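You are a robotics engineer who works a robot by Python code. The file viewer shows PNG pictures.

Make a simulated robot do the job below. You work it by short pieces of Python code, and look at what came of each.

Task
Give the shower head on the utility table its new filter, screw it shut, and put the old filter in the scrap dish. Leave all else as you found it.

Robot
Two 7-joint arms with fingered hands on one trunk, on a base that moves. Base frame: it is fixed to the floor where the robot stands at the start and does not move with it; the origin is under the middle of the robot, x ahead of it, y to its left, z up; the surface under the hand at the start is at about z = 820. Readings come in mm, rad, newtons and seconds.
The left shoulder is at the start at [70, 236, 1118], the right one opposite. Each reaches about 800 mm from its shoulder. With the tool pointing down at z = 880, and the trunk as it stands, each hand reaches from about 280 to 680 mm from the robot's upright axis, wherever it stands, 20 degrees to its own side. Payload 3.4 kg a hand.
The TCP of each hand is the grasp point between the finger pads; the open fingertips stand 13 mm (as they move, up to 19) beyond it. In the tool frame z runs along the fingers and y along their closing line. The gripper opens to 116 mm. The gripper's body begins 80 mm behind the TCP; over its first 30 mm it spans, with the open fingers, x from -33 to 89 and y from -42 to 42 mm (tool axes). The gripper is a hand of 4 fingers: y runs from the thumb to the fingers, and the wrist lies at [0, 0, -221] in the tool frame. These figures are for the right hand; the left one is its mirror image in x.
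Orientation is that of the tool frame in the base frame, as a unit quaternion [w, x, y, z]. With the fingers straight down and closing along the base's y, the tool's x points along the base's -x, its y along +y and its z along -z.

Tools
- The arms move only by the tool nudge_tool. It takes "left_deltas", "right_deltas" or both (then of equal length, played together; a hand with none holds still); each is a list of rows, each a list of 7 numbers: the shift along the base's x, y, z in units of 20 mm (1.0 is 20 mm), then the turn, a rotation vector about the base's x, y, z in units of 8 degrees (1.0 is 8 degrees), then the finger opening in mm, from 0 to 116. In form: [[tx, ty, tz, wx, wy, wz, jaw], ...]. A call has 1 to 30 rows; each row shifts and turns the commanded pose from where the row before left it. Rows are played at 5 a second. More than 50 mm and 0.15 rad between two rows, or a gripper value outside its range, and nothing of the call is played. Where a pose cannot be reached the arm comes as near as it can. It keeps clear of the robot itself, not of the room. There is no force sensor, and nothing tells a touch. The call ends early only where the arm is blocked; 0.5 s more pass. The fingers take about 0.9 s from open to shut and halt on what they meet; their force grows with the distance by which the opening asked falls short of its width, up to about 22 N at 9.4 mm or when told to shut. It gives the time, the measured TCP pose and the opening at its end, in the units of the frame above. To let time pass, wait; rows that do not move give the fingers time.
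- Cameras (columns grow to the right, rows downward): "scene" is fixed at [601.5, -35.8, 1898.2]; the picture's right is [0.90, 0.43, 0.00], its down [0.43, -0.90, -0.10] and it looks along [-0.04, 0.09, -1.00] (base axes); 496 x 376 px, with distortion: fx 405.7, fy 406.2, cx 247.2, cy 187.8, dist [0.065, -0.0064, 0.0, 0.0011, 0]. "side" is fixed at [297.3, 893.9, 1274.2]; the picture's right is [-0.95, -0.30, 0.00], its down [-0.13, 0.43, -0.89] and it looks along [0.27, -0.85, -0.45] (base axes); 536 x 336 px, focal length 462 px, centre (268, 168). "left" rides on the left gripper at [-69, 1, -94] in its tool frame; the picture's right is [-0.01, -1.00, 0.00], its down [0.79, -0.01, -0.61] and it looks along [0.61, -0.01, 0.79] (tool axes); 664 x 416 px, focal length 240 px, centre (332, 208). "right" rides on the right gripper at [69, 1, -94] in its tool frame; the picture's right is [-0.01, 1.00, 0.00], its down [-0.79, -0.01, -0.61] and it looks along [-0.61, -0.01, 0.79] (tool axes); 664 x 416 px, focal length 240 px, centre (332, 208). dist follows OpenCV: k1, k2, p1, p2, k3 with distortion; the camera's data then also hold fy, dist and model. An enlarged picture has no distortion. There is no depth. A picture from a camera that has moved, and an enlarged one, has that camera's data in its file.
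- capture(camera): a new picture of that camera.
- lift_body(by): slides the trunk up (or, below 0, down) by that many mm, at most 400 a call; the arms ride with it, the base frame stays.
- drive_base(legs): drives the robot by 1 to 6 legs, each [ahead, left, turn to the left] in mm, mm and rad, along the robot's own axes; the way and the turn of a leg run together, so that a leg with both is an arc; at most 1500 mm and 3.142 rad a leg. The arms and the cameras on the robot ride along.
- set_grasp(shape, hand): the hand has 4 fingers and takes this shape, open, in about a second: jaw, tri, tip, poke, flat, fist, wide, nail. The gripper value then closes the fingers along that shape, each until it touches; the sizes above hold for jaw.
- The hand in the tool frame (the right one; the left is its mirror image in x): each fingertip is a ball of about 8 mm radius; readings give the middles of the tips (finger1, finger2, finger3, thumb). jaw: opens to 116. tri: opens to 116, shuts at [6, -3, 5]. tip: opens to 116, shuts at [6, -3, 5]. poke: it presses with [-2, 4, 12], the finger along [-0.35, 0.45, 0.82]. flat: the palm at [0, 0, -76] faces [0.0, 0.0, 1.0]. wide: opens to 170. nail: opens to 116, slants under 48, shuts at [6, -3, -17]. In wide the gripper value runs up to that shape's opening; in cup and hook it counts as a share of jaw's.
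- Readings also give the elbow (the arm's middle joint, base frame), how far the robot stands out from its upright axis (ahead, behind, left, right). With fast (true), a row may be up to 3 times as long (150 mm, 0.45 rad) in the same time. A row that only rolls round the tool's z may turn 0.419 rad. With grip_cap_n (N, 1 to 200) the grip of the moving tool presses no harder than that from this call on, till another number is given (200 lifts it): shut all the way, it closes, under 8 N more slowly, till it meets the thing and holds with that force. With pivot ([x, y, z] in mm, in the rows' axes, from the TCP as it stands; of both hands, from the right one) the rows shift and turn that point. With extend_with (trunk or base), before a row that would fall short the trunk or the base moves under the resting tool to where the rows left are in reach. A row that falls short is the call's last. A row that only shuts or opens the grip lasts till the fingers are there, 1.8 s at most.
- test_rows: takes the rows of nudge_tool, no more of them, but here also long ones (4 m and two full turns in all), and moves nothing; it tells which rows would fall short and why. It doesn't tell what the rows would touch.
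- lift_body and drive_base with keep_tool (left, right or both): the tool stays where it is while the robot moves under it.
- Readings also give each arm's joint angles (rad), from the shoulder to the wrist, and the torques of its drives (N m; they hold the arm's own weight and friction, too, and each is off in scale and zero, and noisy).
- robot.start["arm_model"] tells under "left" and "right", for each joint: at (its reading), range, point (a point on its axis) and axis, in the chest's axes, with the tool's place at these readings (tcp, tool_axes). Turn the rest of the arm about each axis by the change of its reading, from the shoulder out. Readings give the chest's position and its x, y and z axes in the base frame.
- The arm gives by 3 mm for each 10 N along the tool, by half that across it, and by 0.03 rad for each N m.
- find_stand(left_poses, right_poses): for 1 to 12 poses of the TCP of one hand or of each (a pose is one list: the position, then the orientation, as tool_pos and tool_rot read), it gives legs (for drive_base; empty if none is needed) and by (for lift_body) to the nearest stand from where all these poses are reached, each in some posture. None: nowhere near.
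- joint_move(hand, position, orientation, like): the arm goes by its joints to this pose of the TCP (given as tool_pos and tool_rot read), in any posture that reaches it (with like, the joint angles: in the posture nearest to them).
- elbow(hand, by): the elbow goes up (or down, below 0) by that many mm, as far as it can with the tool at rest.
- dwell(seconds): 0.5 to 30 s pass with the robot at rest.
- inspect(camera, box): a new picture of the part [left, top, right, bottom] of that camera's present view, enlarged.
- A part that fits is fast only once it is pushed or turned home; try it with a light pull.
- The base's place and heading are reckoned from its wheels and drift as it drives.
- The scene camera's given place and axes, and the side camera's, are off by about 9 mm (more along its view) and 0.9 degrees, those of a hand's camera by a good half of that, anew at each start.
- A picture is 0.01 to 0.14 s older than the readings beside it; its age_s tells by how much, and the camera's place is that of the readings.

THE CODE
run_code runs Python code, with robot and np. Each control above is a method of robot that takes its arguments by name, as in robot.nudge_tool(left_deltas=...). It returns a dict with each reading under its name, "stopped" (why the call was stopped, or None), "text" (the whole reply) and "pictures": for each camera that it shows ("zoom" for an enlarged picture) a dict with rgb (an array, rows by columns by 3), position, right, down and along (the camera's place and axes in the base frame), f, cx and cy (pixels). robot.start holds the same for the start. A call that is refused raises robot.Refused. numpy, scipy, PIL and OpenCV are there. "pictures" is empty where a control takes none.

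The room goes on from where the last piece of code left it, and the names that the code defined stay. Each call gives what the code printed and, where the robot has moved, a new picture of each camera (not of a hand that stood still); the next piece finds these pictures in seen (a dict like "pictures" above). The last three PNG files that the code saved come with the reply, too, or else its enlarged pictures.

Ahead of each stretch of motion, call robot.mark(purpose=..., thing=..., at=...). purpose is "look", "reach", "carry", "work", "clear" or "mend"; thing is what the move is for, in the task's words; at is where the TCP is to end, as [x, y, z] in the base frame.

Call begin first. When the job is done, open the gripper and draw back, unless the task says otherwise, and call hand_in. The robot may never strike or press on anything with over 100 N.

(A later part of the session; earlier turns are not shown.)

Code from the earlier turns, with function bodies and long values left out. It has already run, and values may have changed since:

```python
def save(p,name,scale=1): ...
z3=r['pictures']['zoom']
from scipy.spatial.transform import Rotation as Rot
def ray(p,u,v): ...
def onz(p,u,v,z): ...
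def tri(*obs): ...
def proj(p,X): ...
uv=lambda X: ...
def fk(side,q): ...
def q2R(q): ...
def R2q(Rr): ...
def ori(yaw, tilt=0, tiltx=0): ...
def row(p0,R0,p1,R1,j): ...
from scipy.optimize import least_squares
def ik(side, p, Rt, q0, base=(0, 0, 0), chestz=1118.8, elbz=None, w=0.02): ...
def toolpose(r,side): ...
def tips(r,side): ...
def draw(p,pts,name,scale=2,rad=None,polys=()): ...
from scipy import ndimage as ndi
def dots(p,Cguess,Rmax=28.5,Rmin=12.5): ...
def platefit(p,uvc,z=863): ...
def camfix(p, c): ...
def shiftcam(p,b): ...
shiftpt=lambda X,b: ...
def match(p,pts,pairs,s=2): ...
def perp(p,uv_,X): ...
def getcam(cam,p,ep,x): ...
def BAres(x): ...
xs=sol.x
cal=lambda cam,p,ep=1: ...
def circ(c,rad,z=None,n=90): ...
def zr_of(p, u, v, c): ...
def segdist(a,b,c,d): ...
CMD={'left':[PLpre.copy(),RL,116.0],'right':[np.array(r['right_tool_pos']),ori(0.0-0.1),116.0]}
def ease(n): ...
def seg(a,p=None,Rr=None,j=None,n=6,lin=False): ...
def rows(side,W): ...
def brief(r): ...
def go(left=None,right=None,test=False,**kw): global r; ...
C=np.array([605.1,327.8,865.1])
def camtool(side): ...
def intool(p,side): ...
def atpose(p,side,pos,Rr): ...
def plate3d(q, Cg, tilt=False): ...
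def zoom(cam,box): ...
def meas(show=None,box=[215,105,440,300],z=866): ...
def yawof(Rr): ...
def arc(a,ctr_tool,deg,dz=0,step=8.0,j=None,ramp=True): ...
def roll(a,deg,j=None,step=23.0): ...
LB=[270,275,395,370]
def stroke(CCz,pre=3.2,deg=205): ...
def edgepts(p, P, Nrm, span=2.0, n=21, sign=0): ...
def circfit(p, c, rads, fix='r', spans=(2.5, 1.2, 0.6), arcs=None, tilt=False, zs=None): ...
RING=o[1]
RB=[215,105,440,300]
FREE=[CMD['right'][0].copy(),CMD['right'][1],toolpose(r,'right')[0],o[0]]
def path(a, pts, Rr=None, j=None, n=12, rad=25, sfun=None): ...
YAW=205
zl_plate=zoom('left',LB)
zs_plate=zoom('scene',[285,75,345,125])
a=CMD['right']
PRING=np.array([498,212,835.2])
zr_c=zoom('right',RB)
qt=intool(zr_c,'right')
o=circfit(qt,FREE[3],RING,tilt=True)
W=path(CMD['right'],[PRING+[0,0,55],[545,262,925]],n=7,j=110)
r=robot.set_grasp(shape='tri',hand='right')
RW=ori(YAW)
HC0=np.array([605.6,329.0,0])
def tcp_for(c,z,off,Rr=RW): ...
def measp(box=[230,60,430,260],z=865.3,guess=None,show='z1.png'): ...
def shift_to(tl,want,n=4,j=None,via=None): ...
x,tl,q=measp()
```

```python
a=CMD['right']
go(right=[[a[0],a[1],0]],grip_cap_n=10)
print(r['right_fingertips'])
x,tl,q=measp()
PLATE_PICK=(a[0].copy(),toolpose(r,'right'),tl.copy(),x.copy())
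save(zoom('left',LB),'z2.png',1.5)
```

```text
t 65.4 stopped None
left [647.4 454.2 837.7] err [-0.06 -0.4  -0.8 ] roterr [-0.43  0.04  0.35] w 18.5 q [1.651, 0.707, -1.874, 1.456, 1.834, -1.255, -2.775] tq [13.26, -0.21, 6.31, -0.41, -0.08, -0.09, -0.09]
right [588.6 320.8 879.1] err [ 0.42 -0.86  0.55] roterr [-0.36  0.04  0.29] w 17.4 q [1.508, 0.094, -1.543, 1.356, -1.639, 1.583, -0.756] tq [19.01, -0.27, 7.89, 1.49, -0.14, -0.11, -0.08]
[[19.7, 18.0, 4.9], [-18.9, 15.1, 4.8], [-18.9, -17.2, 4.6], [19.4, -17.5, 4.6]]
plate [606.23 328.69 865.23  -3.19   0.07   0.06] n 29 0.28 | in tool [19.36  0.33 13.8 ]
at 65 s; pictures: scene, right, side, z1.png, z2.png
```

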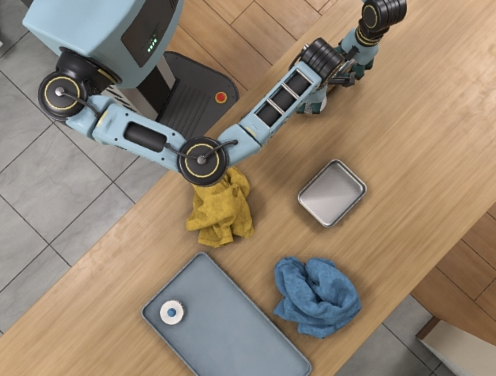

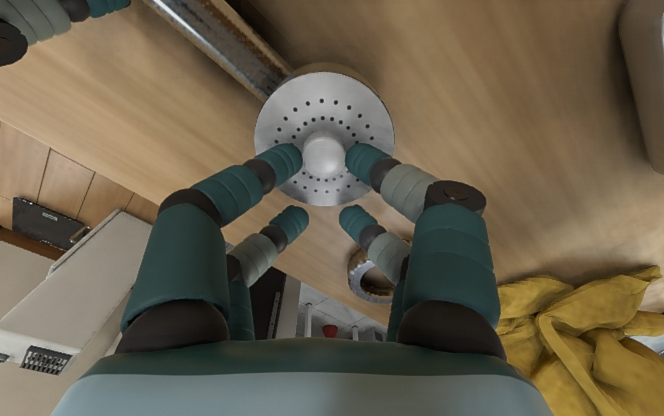

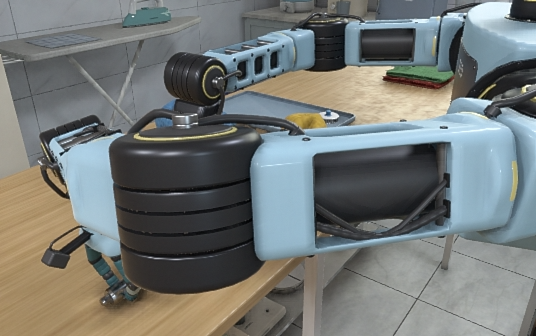

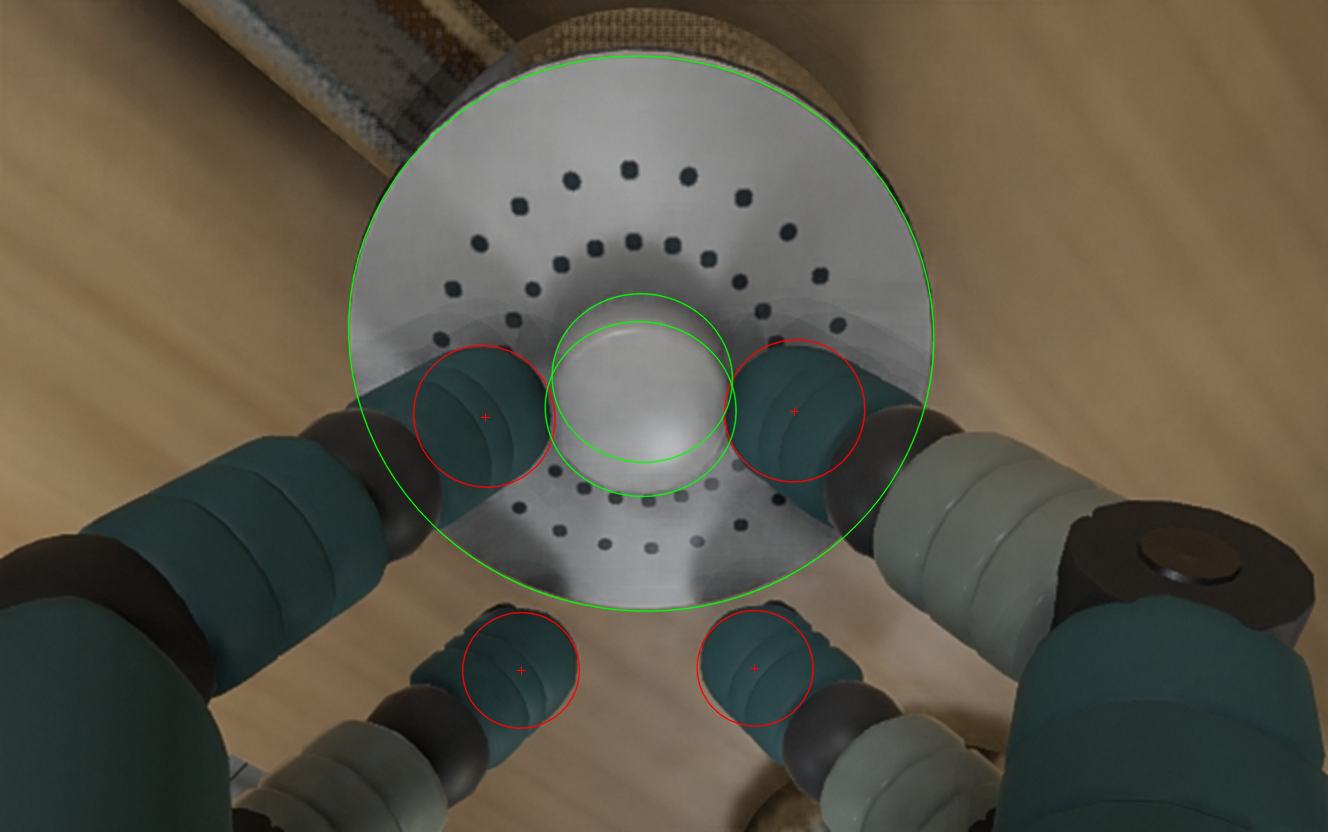

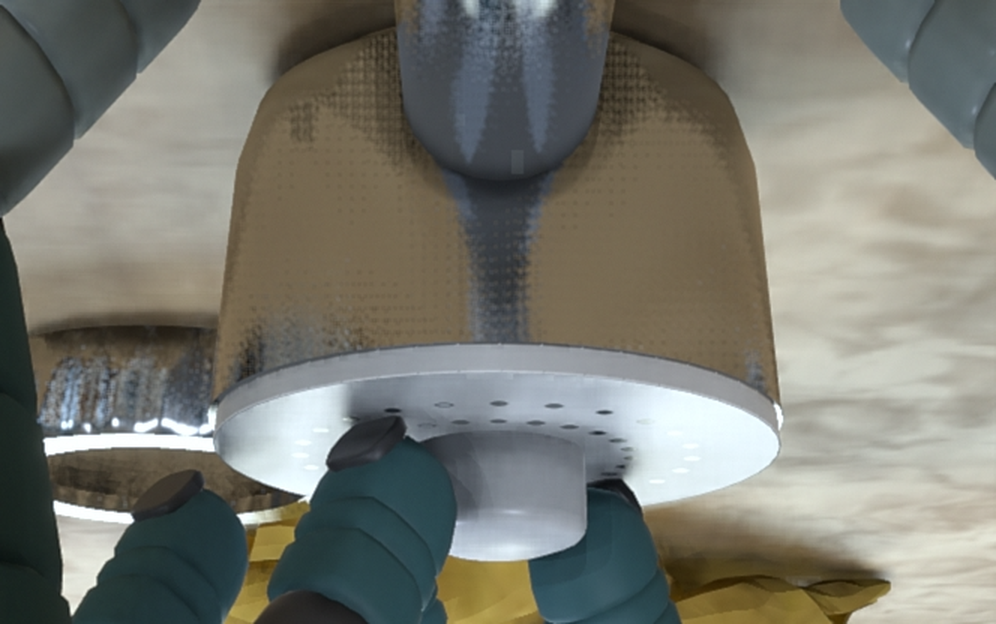

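```python
a=CMD['right']
robot.mark(purpose='carry',thing='spray plate',at=[585,200,838])
go(right=seg(a,a[0]+[0,0,20],n=4))
x,tl,q=measp(z=885)
save(zoom('left',[260,275,405,400]),'z2.png',2)
```

```text
t 66.6 stopped None
left [647.5 454.2 837.8] err [ 0.04 -0.4  -0.7 ] roterr [-0.44  0.02  0.1 ] w 18.5 q [1.651, 0.707, -1.874, 1.456, 1.834, -1.255, -2.775] tq [13.14, -0.25, 6.22, -0.55, -0.1, -0.09, -0.09]
right [587.5 320.4 898.3] err [-0.68 -1.26 -0.25] roterr [-0.39  0.15  0.29] w 9.4 q [1.538, 0.096, -1.52, 1.361, -1.614, 1.614, -0.75] tq [21.07, 0.0, 8.99, 1.29, -0.17, -0.04, -0.1]
plate [605.39 327.76 884.48  -3.88   1.5    0.77] n 28 0.49 | in tool [19.39  0.92 13.72]
at 67 s; pictures: scene, right, side, z1.png, z2.png
```

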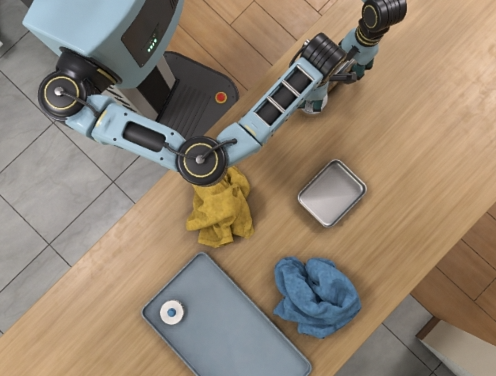

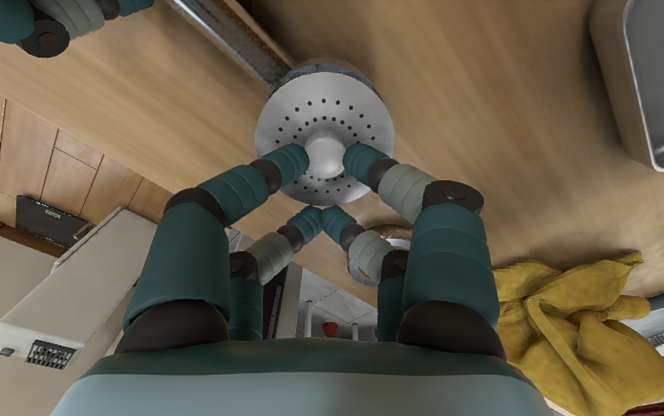

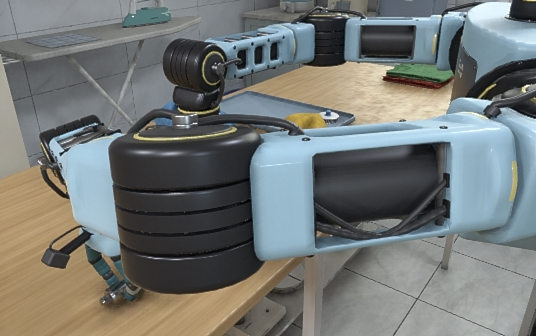

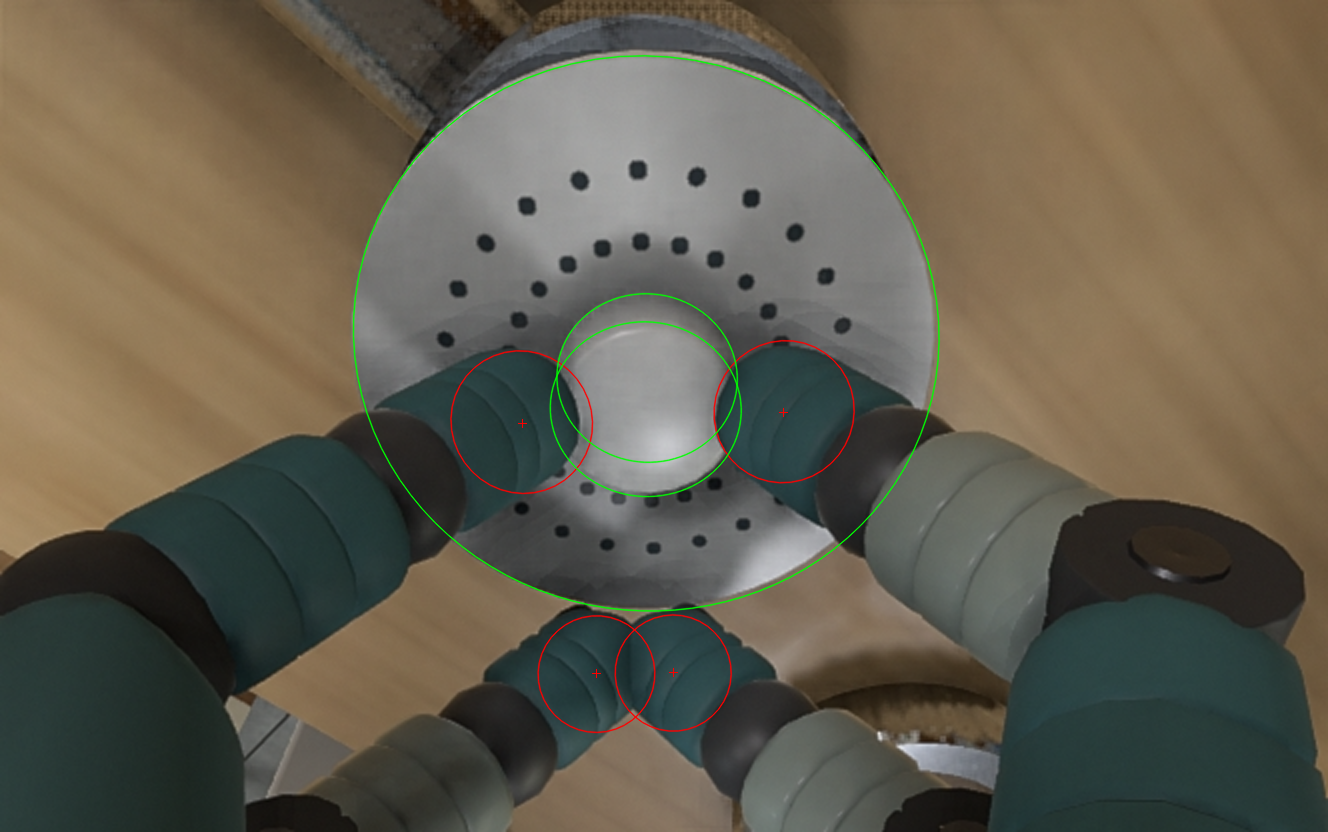

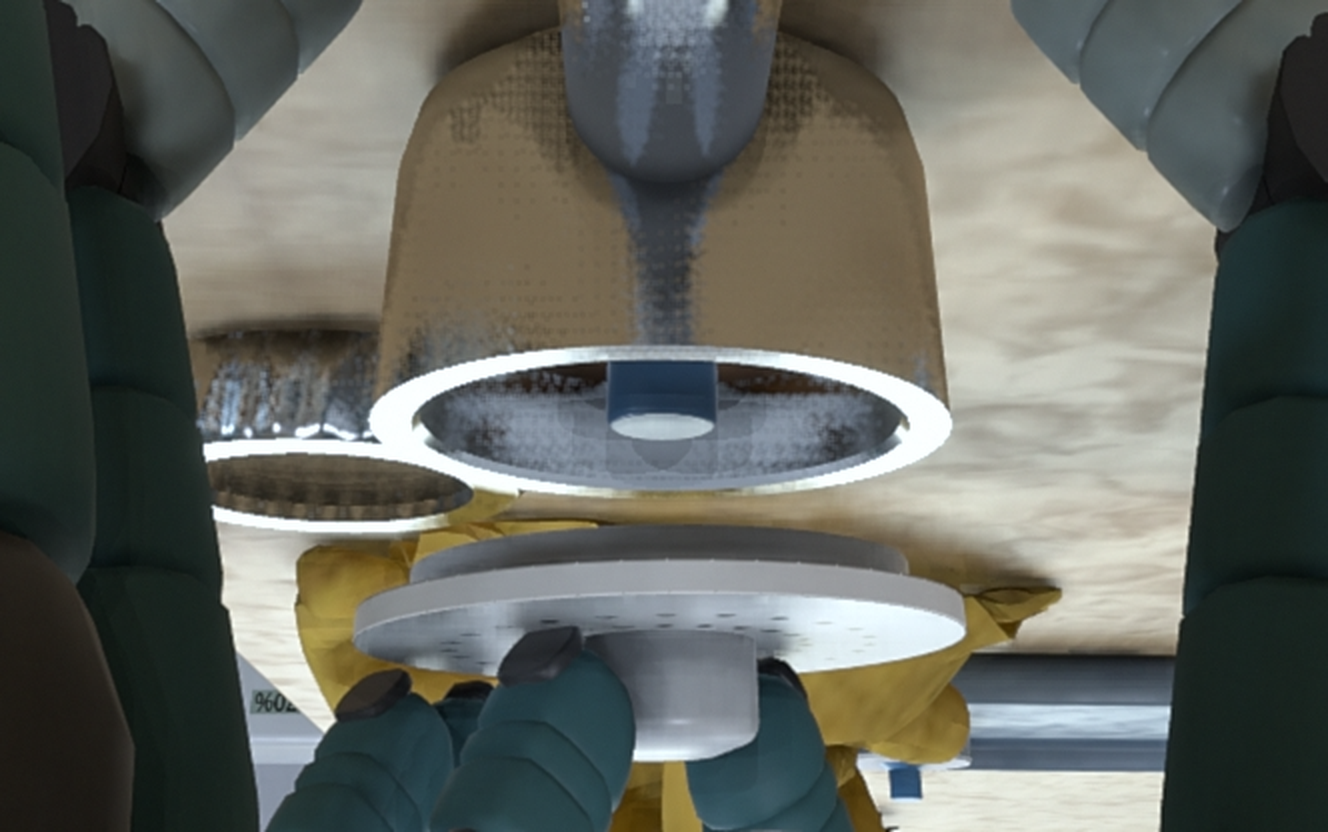

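```python
print(r['right_fingertips'])
PPL=tcp_for([611,204],841.6,[19.4,0.9])
a=CMD['right']
W=path(a,[[PPL[0],PPL[1]+8,902],PPL+[0,0,9]],n=10,rad=45)
print([np.round(w[0]) for w in W])
go(right=W)
print(r['right_fingertips'])
p,Rr=toolpose(r,'right')
x,tl,q=measp(guess=p+Rr.apply([19.4,0.9,13.7]))
zs_open=zoom('scene',[285,75,345,125]);save(zs_open,'z2.png',2)
zl_open=zoom('left',LB);save(zl_open,'z3.png',2)
```

```text
[[19.6, 16.8, 4.9], [-19.0, 3.8, 4.0], [-18.7, -6.7, 3.5], [19.2, -13.1, 3.5]]
[array([588., 315., 899.]), array([589., 302., 899.]), array([590., 285., 900.]), array([591., 265., 900.]), array([591., 243., 901.]), array([592., 222., 897.]), array([593., 206., 886.]), array([593., 200., 870.]), array([593., 198., 857.]), array([593., 197., 851.])]
t 69.1 stopped None
left [647.6 454.  837.8] err [ 0.14 -0.6  -0.7 ] roterr [-0.44  0.02  0.1 ] w 18.5 q [1.651, 0.707, -1.874, 1.456, 1.834, -1.255, -2.775] tq [13.05, -0.81, 6.42, -0.14, 0.11, -0.03, -0.08]
right [593.6 194.  849.3] err [ 0.56 -2.62 -1.3 ] roterr [-0.39  0.15  0.29] w 8.8 q [1.452, 0.51, -1.562, 1.658, -1.681, 1.536, -0.866] tq [19.06, 0.33, 8.97, 2.03, -0.21, -0.13, -0.08]
[[19.6, 16.8, 4.9], [-19.0, 3.8, 4.0], [-18.7, -6.7, 3.5], [19.2, -13.1, 3.5]]
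plate [611.47 201.52 835.28  -3.99   1.96   0.94] n 25 0.28 | in tool [19.44  0.77 13.92]
at 69 s; pictures: scene, right, side, z1.png, z2.png, z3.png
```

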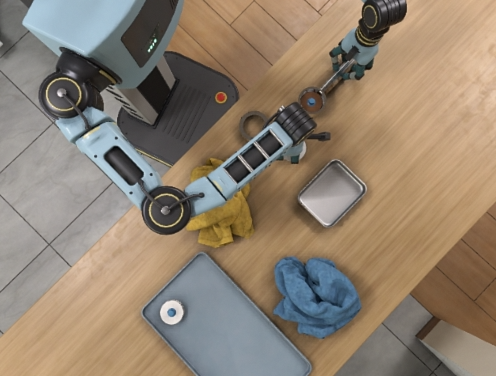

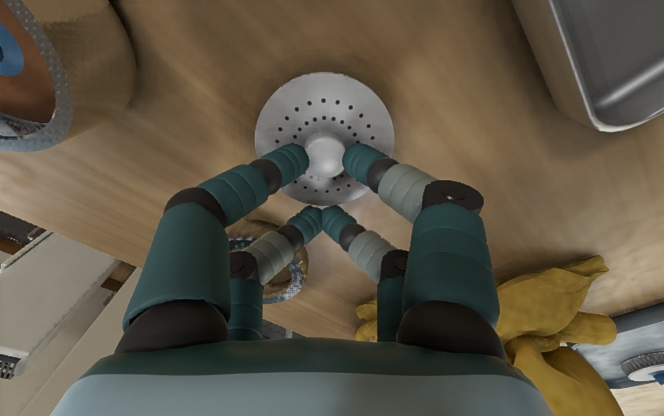

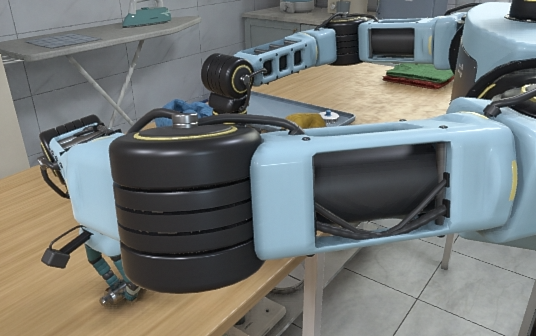

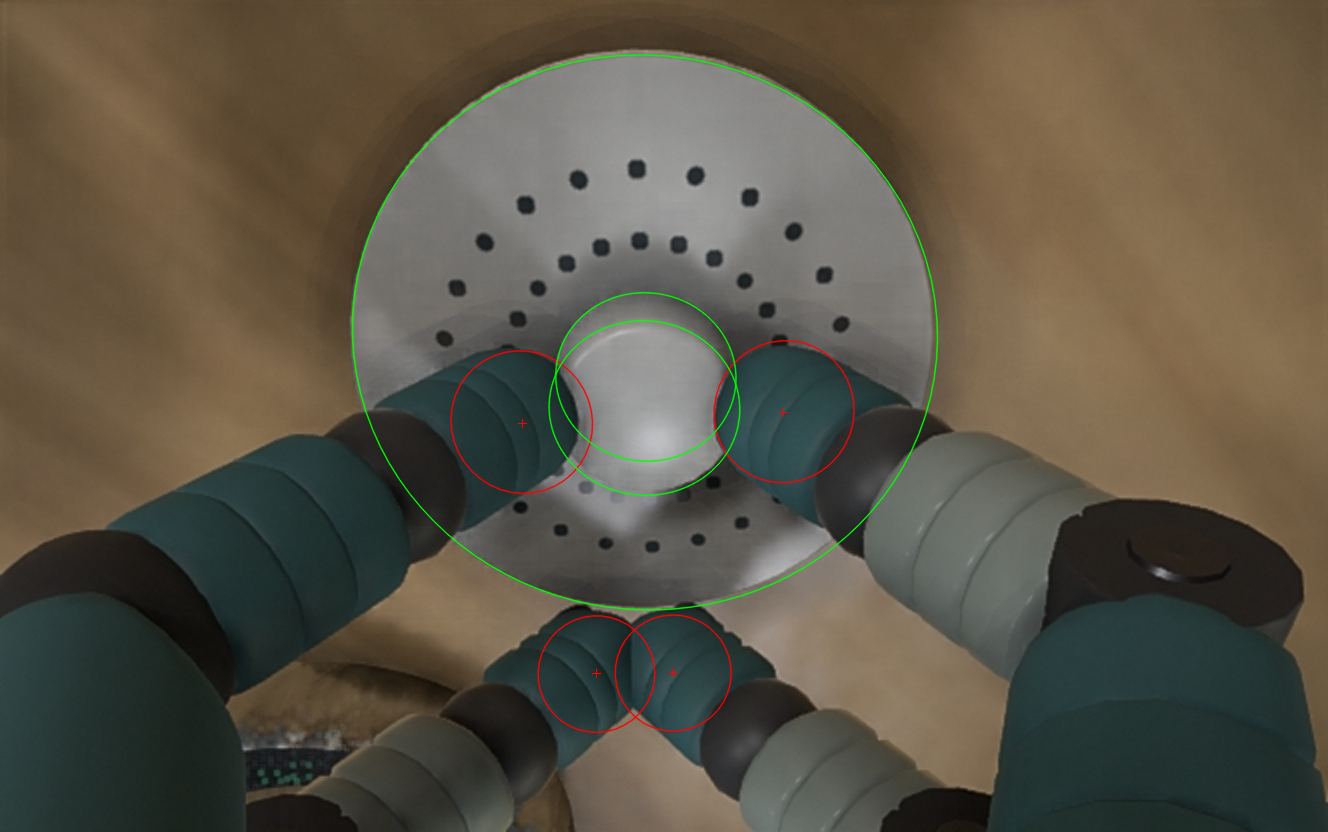

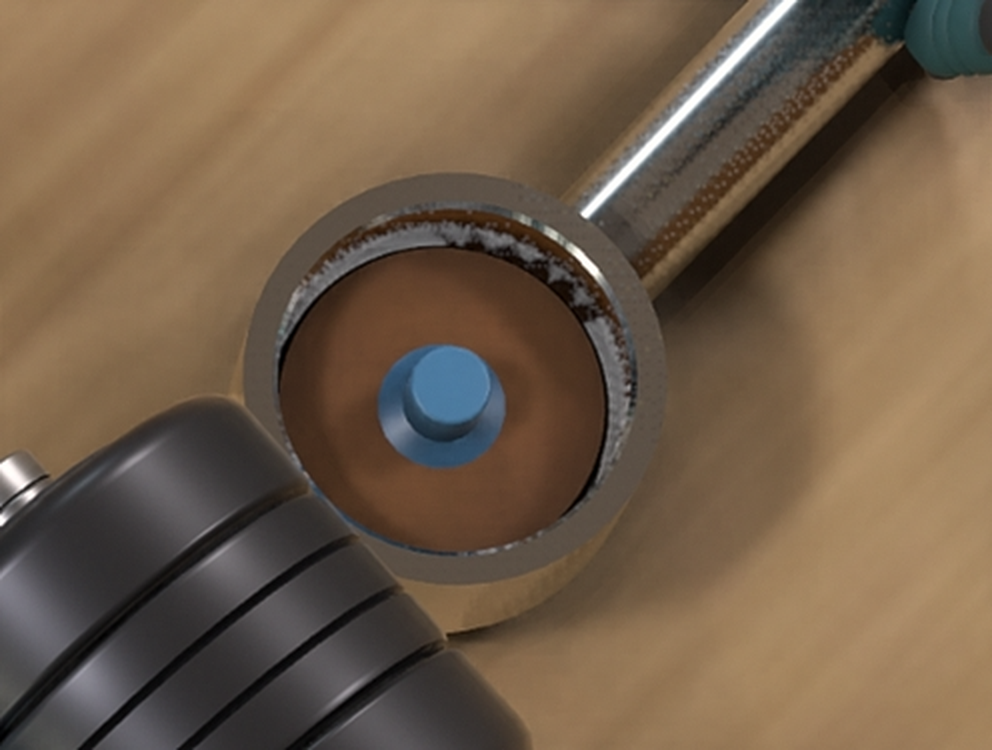

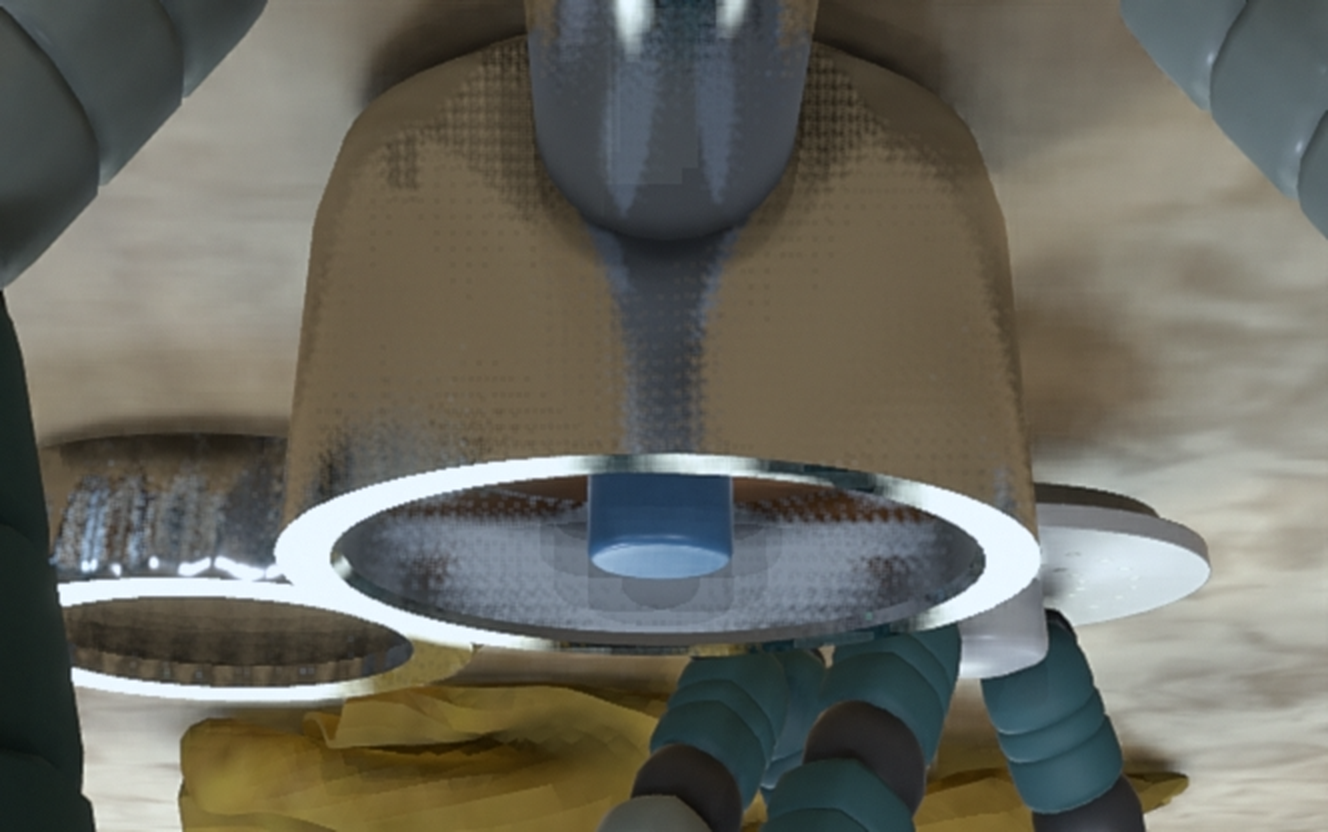

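```python
a=CMD['right'];PPL=a[0]+[0,0,-7.8]
go(right=seg(a,PPL,n=3))
p,Rr=toolpose(r,'right');x,tl,q=measp(guess=p+Rr.apply([19.4,0.9,13.7]),show=None)
robot.mark(purpose='clear',thing='spray plate',at=(PPL+[0,0,40]).tolist())
go(right=[[PPL,a[1],34]])
p,Rr=toolpose(r,'right');x,tl,q=measp(guess=p+Rr.apply([19.4,0.9,13.7]))
PLATE_REL=(PPL.copy(),toolpose(r,'right'),tl.copy(),x.copy())
qs=cal('scene',zs_open)
xs_=plate3d(cal('scene',zs_plate),C);print('scene plate',xs_)
rim=circfit(qs,[xs_[0][0],xs_[0][1],862],[35.8,31],fix='z',arcs=[(-60,170),(-70,170)]);print('rim',rim)
for z in (849.5,): 
    print('disc',circfit(qs,[rim[0][0],rim[0][1],z],[28.7],fix='z',arcs=[(-20,160)],spans=(1.2,0.6)),circfit(qs,[rim[0][0],rim[0][1],z],[11],fix='z',spans=(1.5,0.6)))
qlo=cal('left',zl_open)
Cl=np.array([605.8,329.5,862])
print('left rim',circfit(qlo,Cl,[35.8],spans=(4,2,1,0.6)))
draw(qs,[],'z2.png',2,polys=[circ(rim[0],rim[1][0]),circ(rim[0],rim[1][1]),circ(rim[0],7,861),circ(rim[0],29,849.5),circ(rim[0],11,849.5)])
# new filter dimensions
qn=cal('right',z3,0);Fk=xs[33:36];Fd=xs[36:39]
dn=circfit(qn,Fd,[29],fix='z');print('new disc',dn);print('collar',circfit(qn,dn[0],[11],fix='z'))
draw(qn,[],'z3.png',2,polys=[circ(dn[0],dn[1][0]),circ(dn[0],7,dn[0][2]+13),circ(dn[0],dn[1][0],dn[0][2]-14),circ(dn[0],11)])
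```

```text
t 70.1 stopped None
left [647.6 454.  837.8] err [ 0.14 -0.6  -0.7 ] roterr [-0.44  0.02  0.1 ] w 18.5 q [1.651, 0.707, -1.874, 1.456, 1.834, -1.255, -2.775] tq [12.98, -0.54, 6.38, -0.26, 0.06, -0.01, -0.07]
right [592.2 194.5 842.3] err [-0.84 -2.12 -0.5 ] roterr [-0.39  0.15  0.29] w 8.8 q [1.438, 0.504, -1.571, 1.656, -1.693, 1.522, -0.86] tq [18.72, -1.21, 8.8, 2.06, -0.25, -0.14, -0.09]
plate [610.06 201.99 828.25  -3.97   1.7    0.94] n 25 0.28 | in tool [19.42  0.79 13.95]
t 71.3 stopped None
left [647.6 454.  837.8] err [ 0.14 -0.6  -0.7 ] roterr [-0.44  0.02  0.1 ] w 18.5 q [1.651, 0.707, -1.874, 1.456, 1.834, -1.255, -2.775] tq [13.07, -0.44, 6.44, -0.22, 0.07, -0.01, -0.08]
right [592.1 194.6 842.2] err [-0.94 -2.02 -0.6 ] roterr [-0.39  0.15  0.29] w 34.0 q [1.438, 0.504, -1.571, 1.656, -1.693, 1.522, -0.86] tq [19.26, -0.02, 9.31, 1.65, -0.21, -0.09, -0.09]
plate [609.98 201.81 827.33  -3.92   0.09   0.28] n 33 0.15 | in tool [19.33  1.05 14.77]
scene plate (array([604.87, 327.04, 865.6 ,  -3.24]), 48, 0.13)
rim (array([604.35, 326.76, 862.  ]), array([36.13, 29.78]), array([0., 0.]), 0.118)
disc (array([604.23, 325.28, 849.5 ]), array([28.98]), array([0., 0.]), 0.058) (array([604.16, 325.87, 849.5 ]), array([10.88]), array([0., 0.]), 0.082)
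left rim (array([603.78, 329.27, 861.14]), array([35.8]), array([0., 0.]), 0.102)
new disc (array([ 514.02, -306.  ,  837.4 ]), array([29.07]), array([0., 0.]), 0.104)
collar (array([ 514.09, -307.17,  837.4 ]), array([10.94]), array([0., 0.]), 0.042)
at 71 s; pictures: scene, right, side, z1.png, z2.png, z3.png
```

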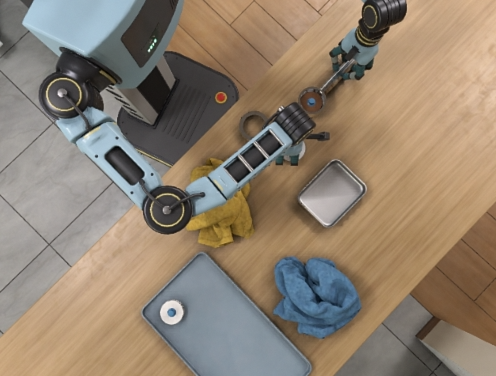

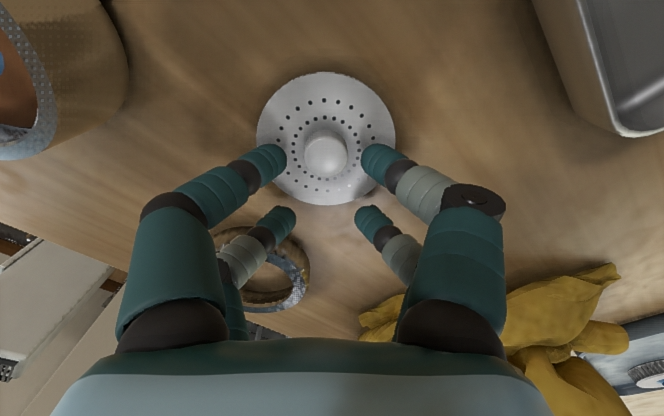

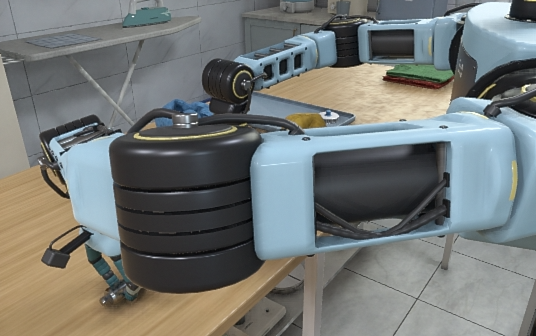

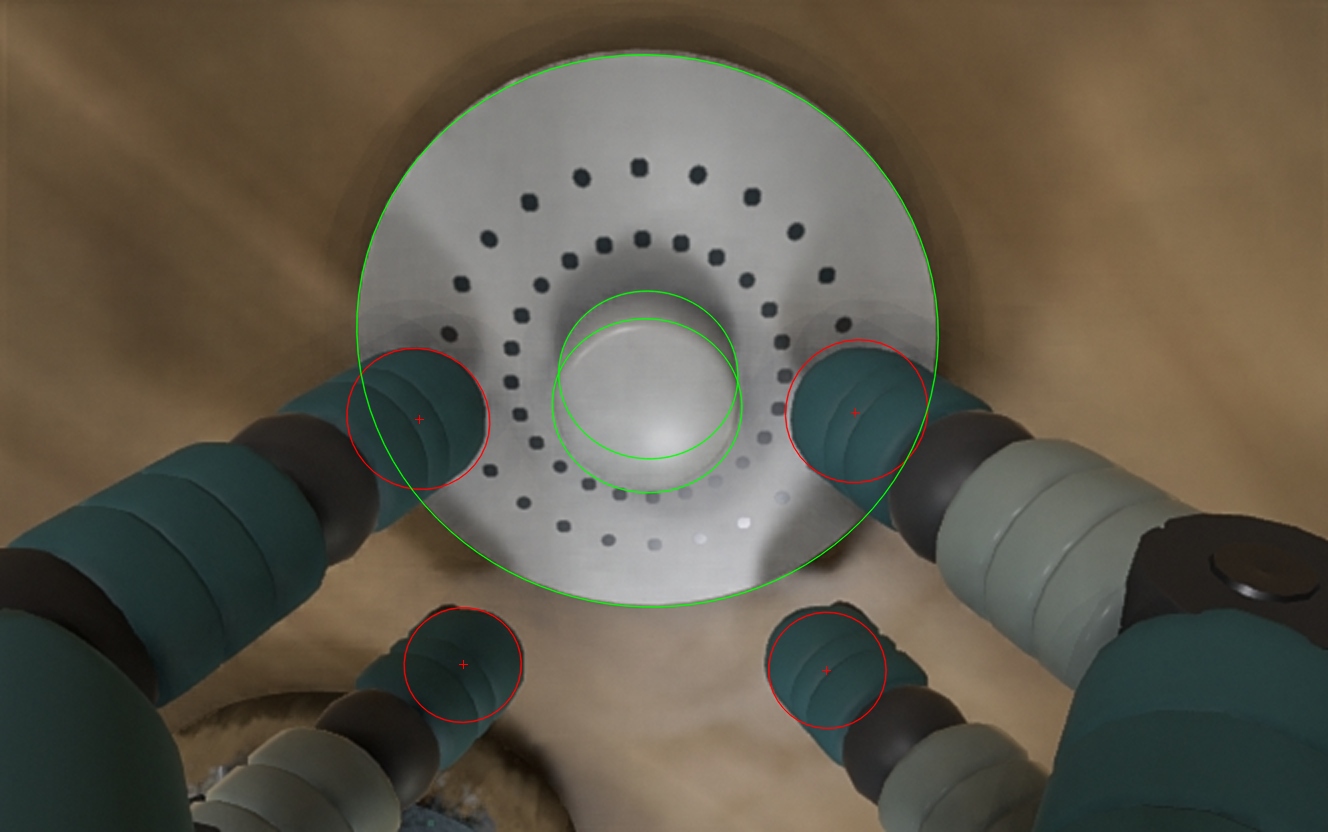

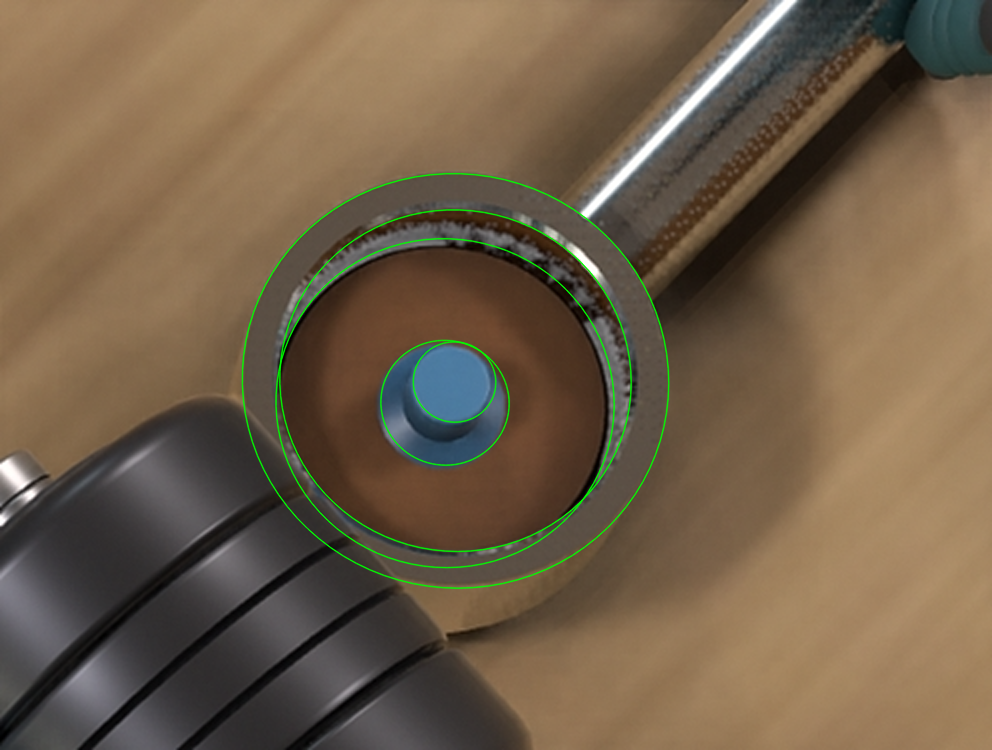

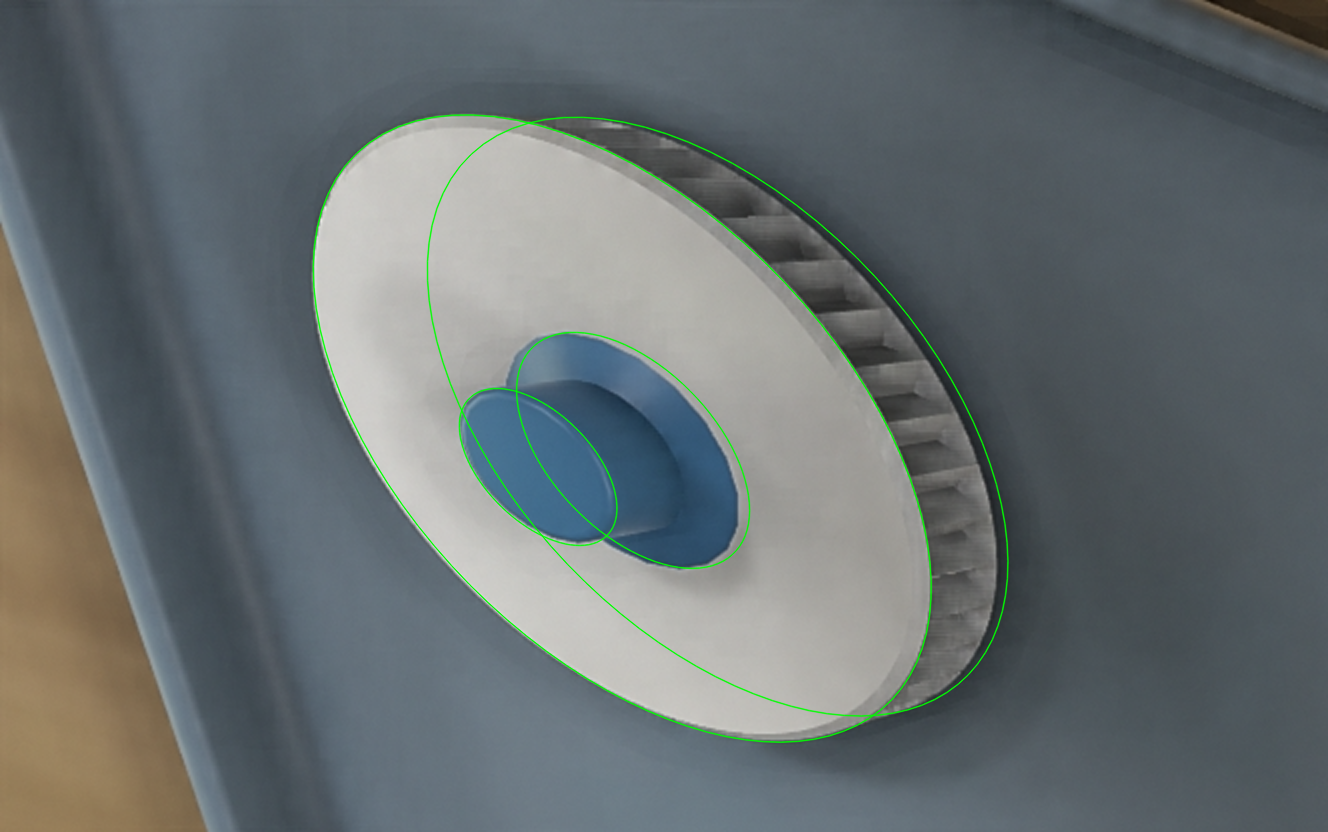

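```python
RT=ori(YAW,26);PIN=np.array([-19,0,5.])
def ppath(a,off,pts,Rr=None,j=None,**kw):
    b=[a[0]+a[1].apply(off),a[1],a[2]]
    return [[w[0]-w[1].apply(off),w[1],w[2]] for w in path(b,pts,Rr,j,**kw)]
a=CMD['right'];p0=a[0]+a[1].apply(PIN)
W=seg(a,a[0]+[0,0,14],n=2,lin=True)
W+=ppath(W[-1],PIN,[[p0[0],p0[1]+5,895],[605.6,329,895],[605.6,329,878]],RT,18.5,n=11,rad=30)
print([np.round(w[0]+w[1].apply(PIN)) for w in W])
go(right=W,test=True)
robot.mark(purpose='reach',thing='old filter',at=(np.array([605.6,329,856.5])-RT.apply(PIN)).tolist())
go(right=W)
print(r['right_fingertips'])
zz=zoom('right',[225,90,425,290]);q=atpose(zz,'right',*toolpose(r,'right'))
draw(q,tips(r,'right'),'z1.png',2,8,polys=[circ([605,328,862],36),circ([605,328,862],31),circ([605,328,860],7),circ([605,328,847.5],11)])
```

```text
[array([576., 189., 845.]), array([576., 189., 852.]), array([576., 189., 859.]), array([576., 191., 871.]), array([577., 198., 887.]), array([581., 216., 895.]), array([586., 239., 895.]), array([591., 261., 895.]), array([596., 283., 895.]), array([600., 304., 895.]), array([604., 321., 893.]), array([606., 329., 885.]), array([606., 329., 878.])]
every row is in reach
right fingertips at the last pose, as now bent (base frame): [[646.0, 319.0, 896.0], [615.0, 305.0, 878.0], [594.0, 350.0, 878.0], [625.0, 365.0, 895.0]]
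t 74.4 stopped None
left [647.4 453.9 837.8] err [-0.06 -0.7  -0.7 ] roterr [-0.44  0.02  0.1 ] w 18.5 q [1.651, 0.707, -1.874, 1.456, 1.834, -1.255, -2.777] tq [13.02, 0.42, 6.3, -0.69, -0.16, -0.01, -0.05]
right [617.7 333.7 891.6] err [-1.39 -1.59  0.78] roterr [-0.2   0.02 -0.02] w 17.4 q [1.492, 0.258, -1.569, 1.707, -2.044, 1.332, -0.51] tq [18.4, -0.06, 9.31, 1.93, -0.48, -0.28, -0.08]
[[18.5, 16.8, 3.6], [-18.7, 16.0, 4.4], [-19.1, -17.6, 4.8], [18.6, -17.0, 4.0]]
at 74 s; pictures: scene, right, side, z1.png
```

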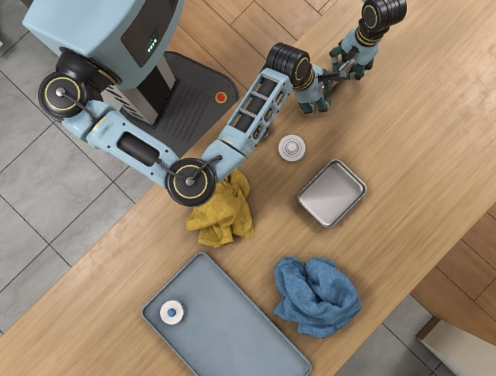

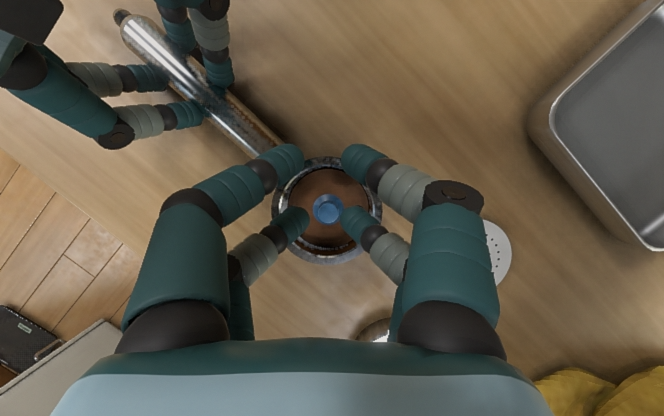

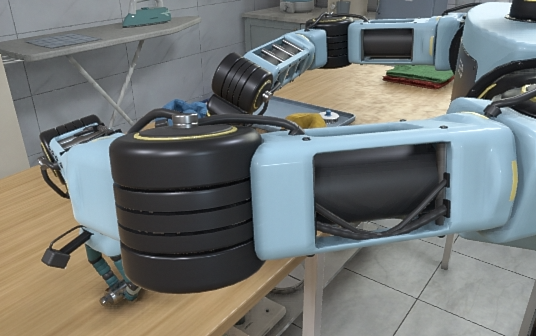

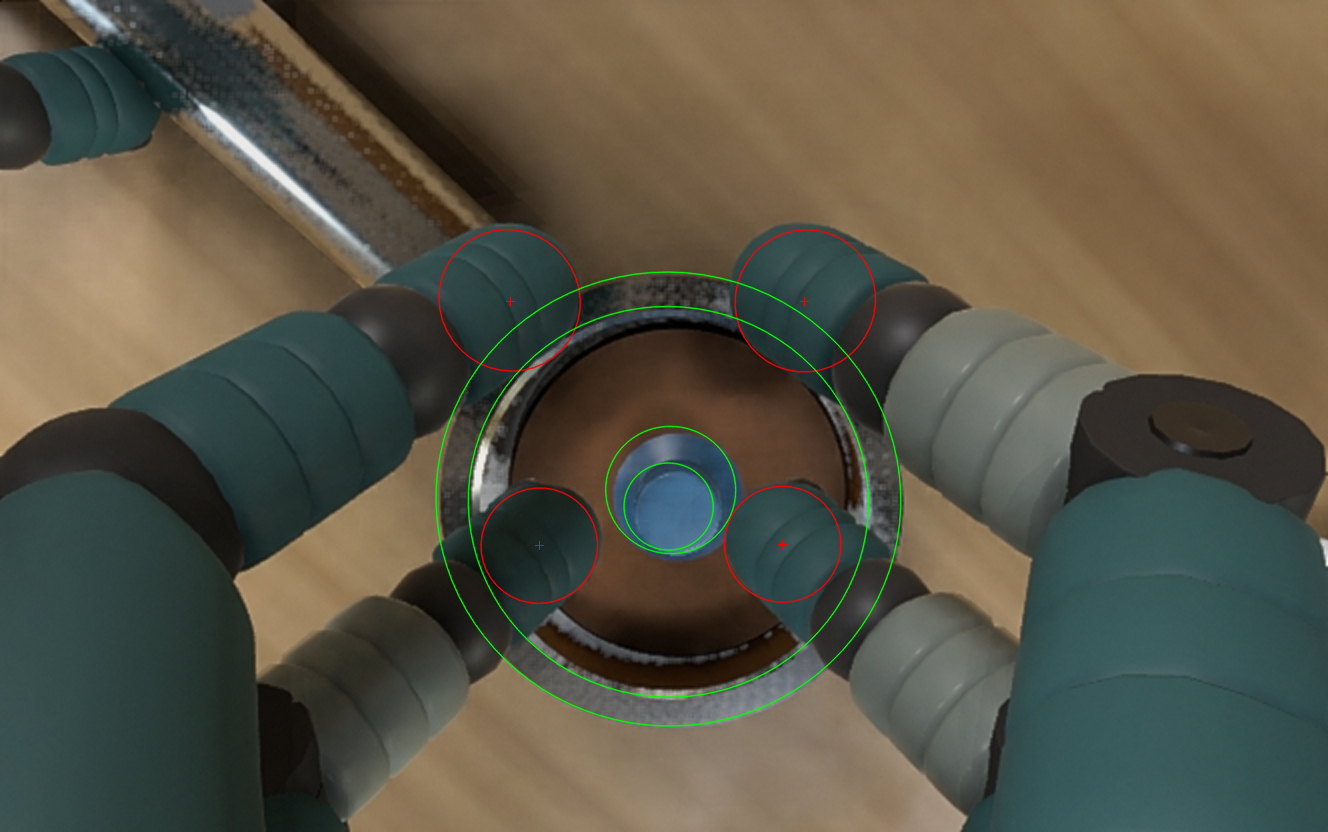

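```python
def fingermask(p):
    im=p['rgb'].astype(int);R_,G_,B_=im[...,0],im[...,1],im[...,2]
    m=(G_-R_>8)&(B_-R_>6)&(B_-G_<14)
    m=ndi.binary_opening(m,iterations=2);return ndi.binary_dilation(m,iterations=5)
def cfit(p,c,circles,free='xyz',spans=(2.0,1.0,0.6),tilt=False,show=None,minq=20):
    # circles: list of (radius, dz, arcs or None, sign)
    c=np.array(c,float);tl=np.zeros(2);fm=fingermask(p);rads=np.array([k[0] for k in circles],float)
    for sp in spans:
        obs=[];px=[];Rt=Rot.from_rotvec([tl[0],tl[1],0])
        for k,(rd0,dz,arcs,sg) in enumerate(circles):
            a=np.radians(np.concatenate([np.arange(a0,a1,2.) for a0,a1 in (arcs or [(0,360)])]));N=Rt.apply(np.c_[np.cos(a),np.sin(a),0*a])
            e,s_=edgepts(p,c+rads[k]*N+Rt.apply([0,0,dz]),N,sp,sign=sg)
            ok=~fm[e[:,1].astype(int),e[:,0].astype(int)];e,s_=e[ok],s_[ok];e=e[s_>=np.percentile(s_,minq)]
            px.append(e);obs.append(np.array([ray(p,*w)[1] for w in e]))
        def unpack(x):
            t=x[-2:] if tilt else np.zeros(2)
            if free=='xyz': return x[:3],rads,t
            if free=='xy': return np.r_[x[:2],c[2]],rads,t
            return np.r_[x[:2],c[2]],x[2:2+len(rads)],t
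        def res(x):
            cc,rd,t=unpack(x);nz=Rot.from_rotvec([t[0],t[1],0]).apply([0,0,1]);o=p['position'];out=[]
            for k,D_ in enumerate(obs):
                ck=cc+nz*circles[k][1];X=o+D_*(((ck-o)@nz)/(D_@nz))[:,None];out+=list(np.linalg.norm(X-ck,axis=1)-rd[k])
            return np.array(out)
        x0=np.r_[{'xyz':c,'xy':c[:2],'xyr':np.r_[c[:2],rads]}[free],tl if tilt else []]
        s=least_squares(res,x0,loss='cauchy',f_scale=0.12);c,rads,tl=unpack(s.x)
    e=res(s.x);Rt=Rot.from_rotvec([tl[0],tl[1],0])
    cfit.polys=[c+Rt.apply(circ([0,0,k[1]],rd)) for k,rd in zip(circles,rads)];cfit.px=np.vstack(px)
    return c,rads,np.degrees(tl),round(float(np.median(np.abs(e))),3),len(e)
def pinchcam(zz,off=PIN,Rr=None):
    Rr=CMD['right'][1] if Rr is None else Rr
    return atpose(zz,'right',-Rr.apply(off),Rr)
zz=zoom('right',[255,140,400,280]);q=pinchcam(zz)
pin=toolpose(r,'right')[0]+RT.apply(PIN);print('pinch',pin)
g=np.array([605,328,862])-pin
RIMARC=[(160,255),(8,45),(105,135),(-85,-50)]
rim=cfit(q,g,[(36.0,0,RIMARC,0)]);print('rim',rim,rim[0]+pin);P1=cfit.polys
rim2=cfit(q,g,[(36.0,0,RIMARC,0)],free='xyr');print('rim',rim2)
col=cfit(q,g+[0.3,-1,-14.5],[(10.9,0,None,0)]);print('collar',col,col[0]+pin);P2=cfit.polys
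dsc=cfit(q,col[0],[(28.7,0,[(-60,120)],-1),(10.9,0,None,0)],spans=(1.0,0.6),free='xyr');print('disc',dsc);P3=cfit.polys
draw(q,[],'z1.png',2,polys=P1+P3+[circ(col[0],7,col[0][2]+12)])
```

```text
pinch [604.21 327.41 878.78]
rim (array([  0.5 ,  -0.06, -17.23]), array([36.]), array([0., 0.]), 0.035, 75) [604.71 327.35 861.55]
rim (array([  0.6 ,  -0.03, -16.78]), array([35.89]), array([0., 0.]), 0.035, 75)
collar (array([ -1.64,  -0.78, -40.97]), array([10.9]), array([0., 0.]), 0.151, 129) [602.57 326.63 837.81]
disc (array([ -1.36,  -1.13, -40.97]), array([29.32, 11.09]), array([0., 0.]), 0.125, 188)
at 74 s; pictures: z1.png
```

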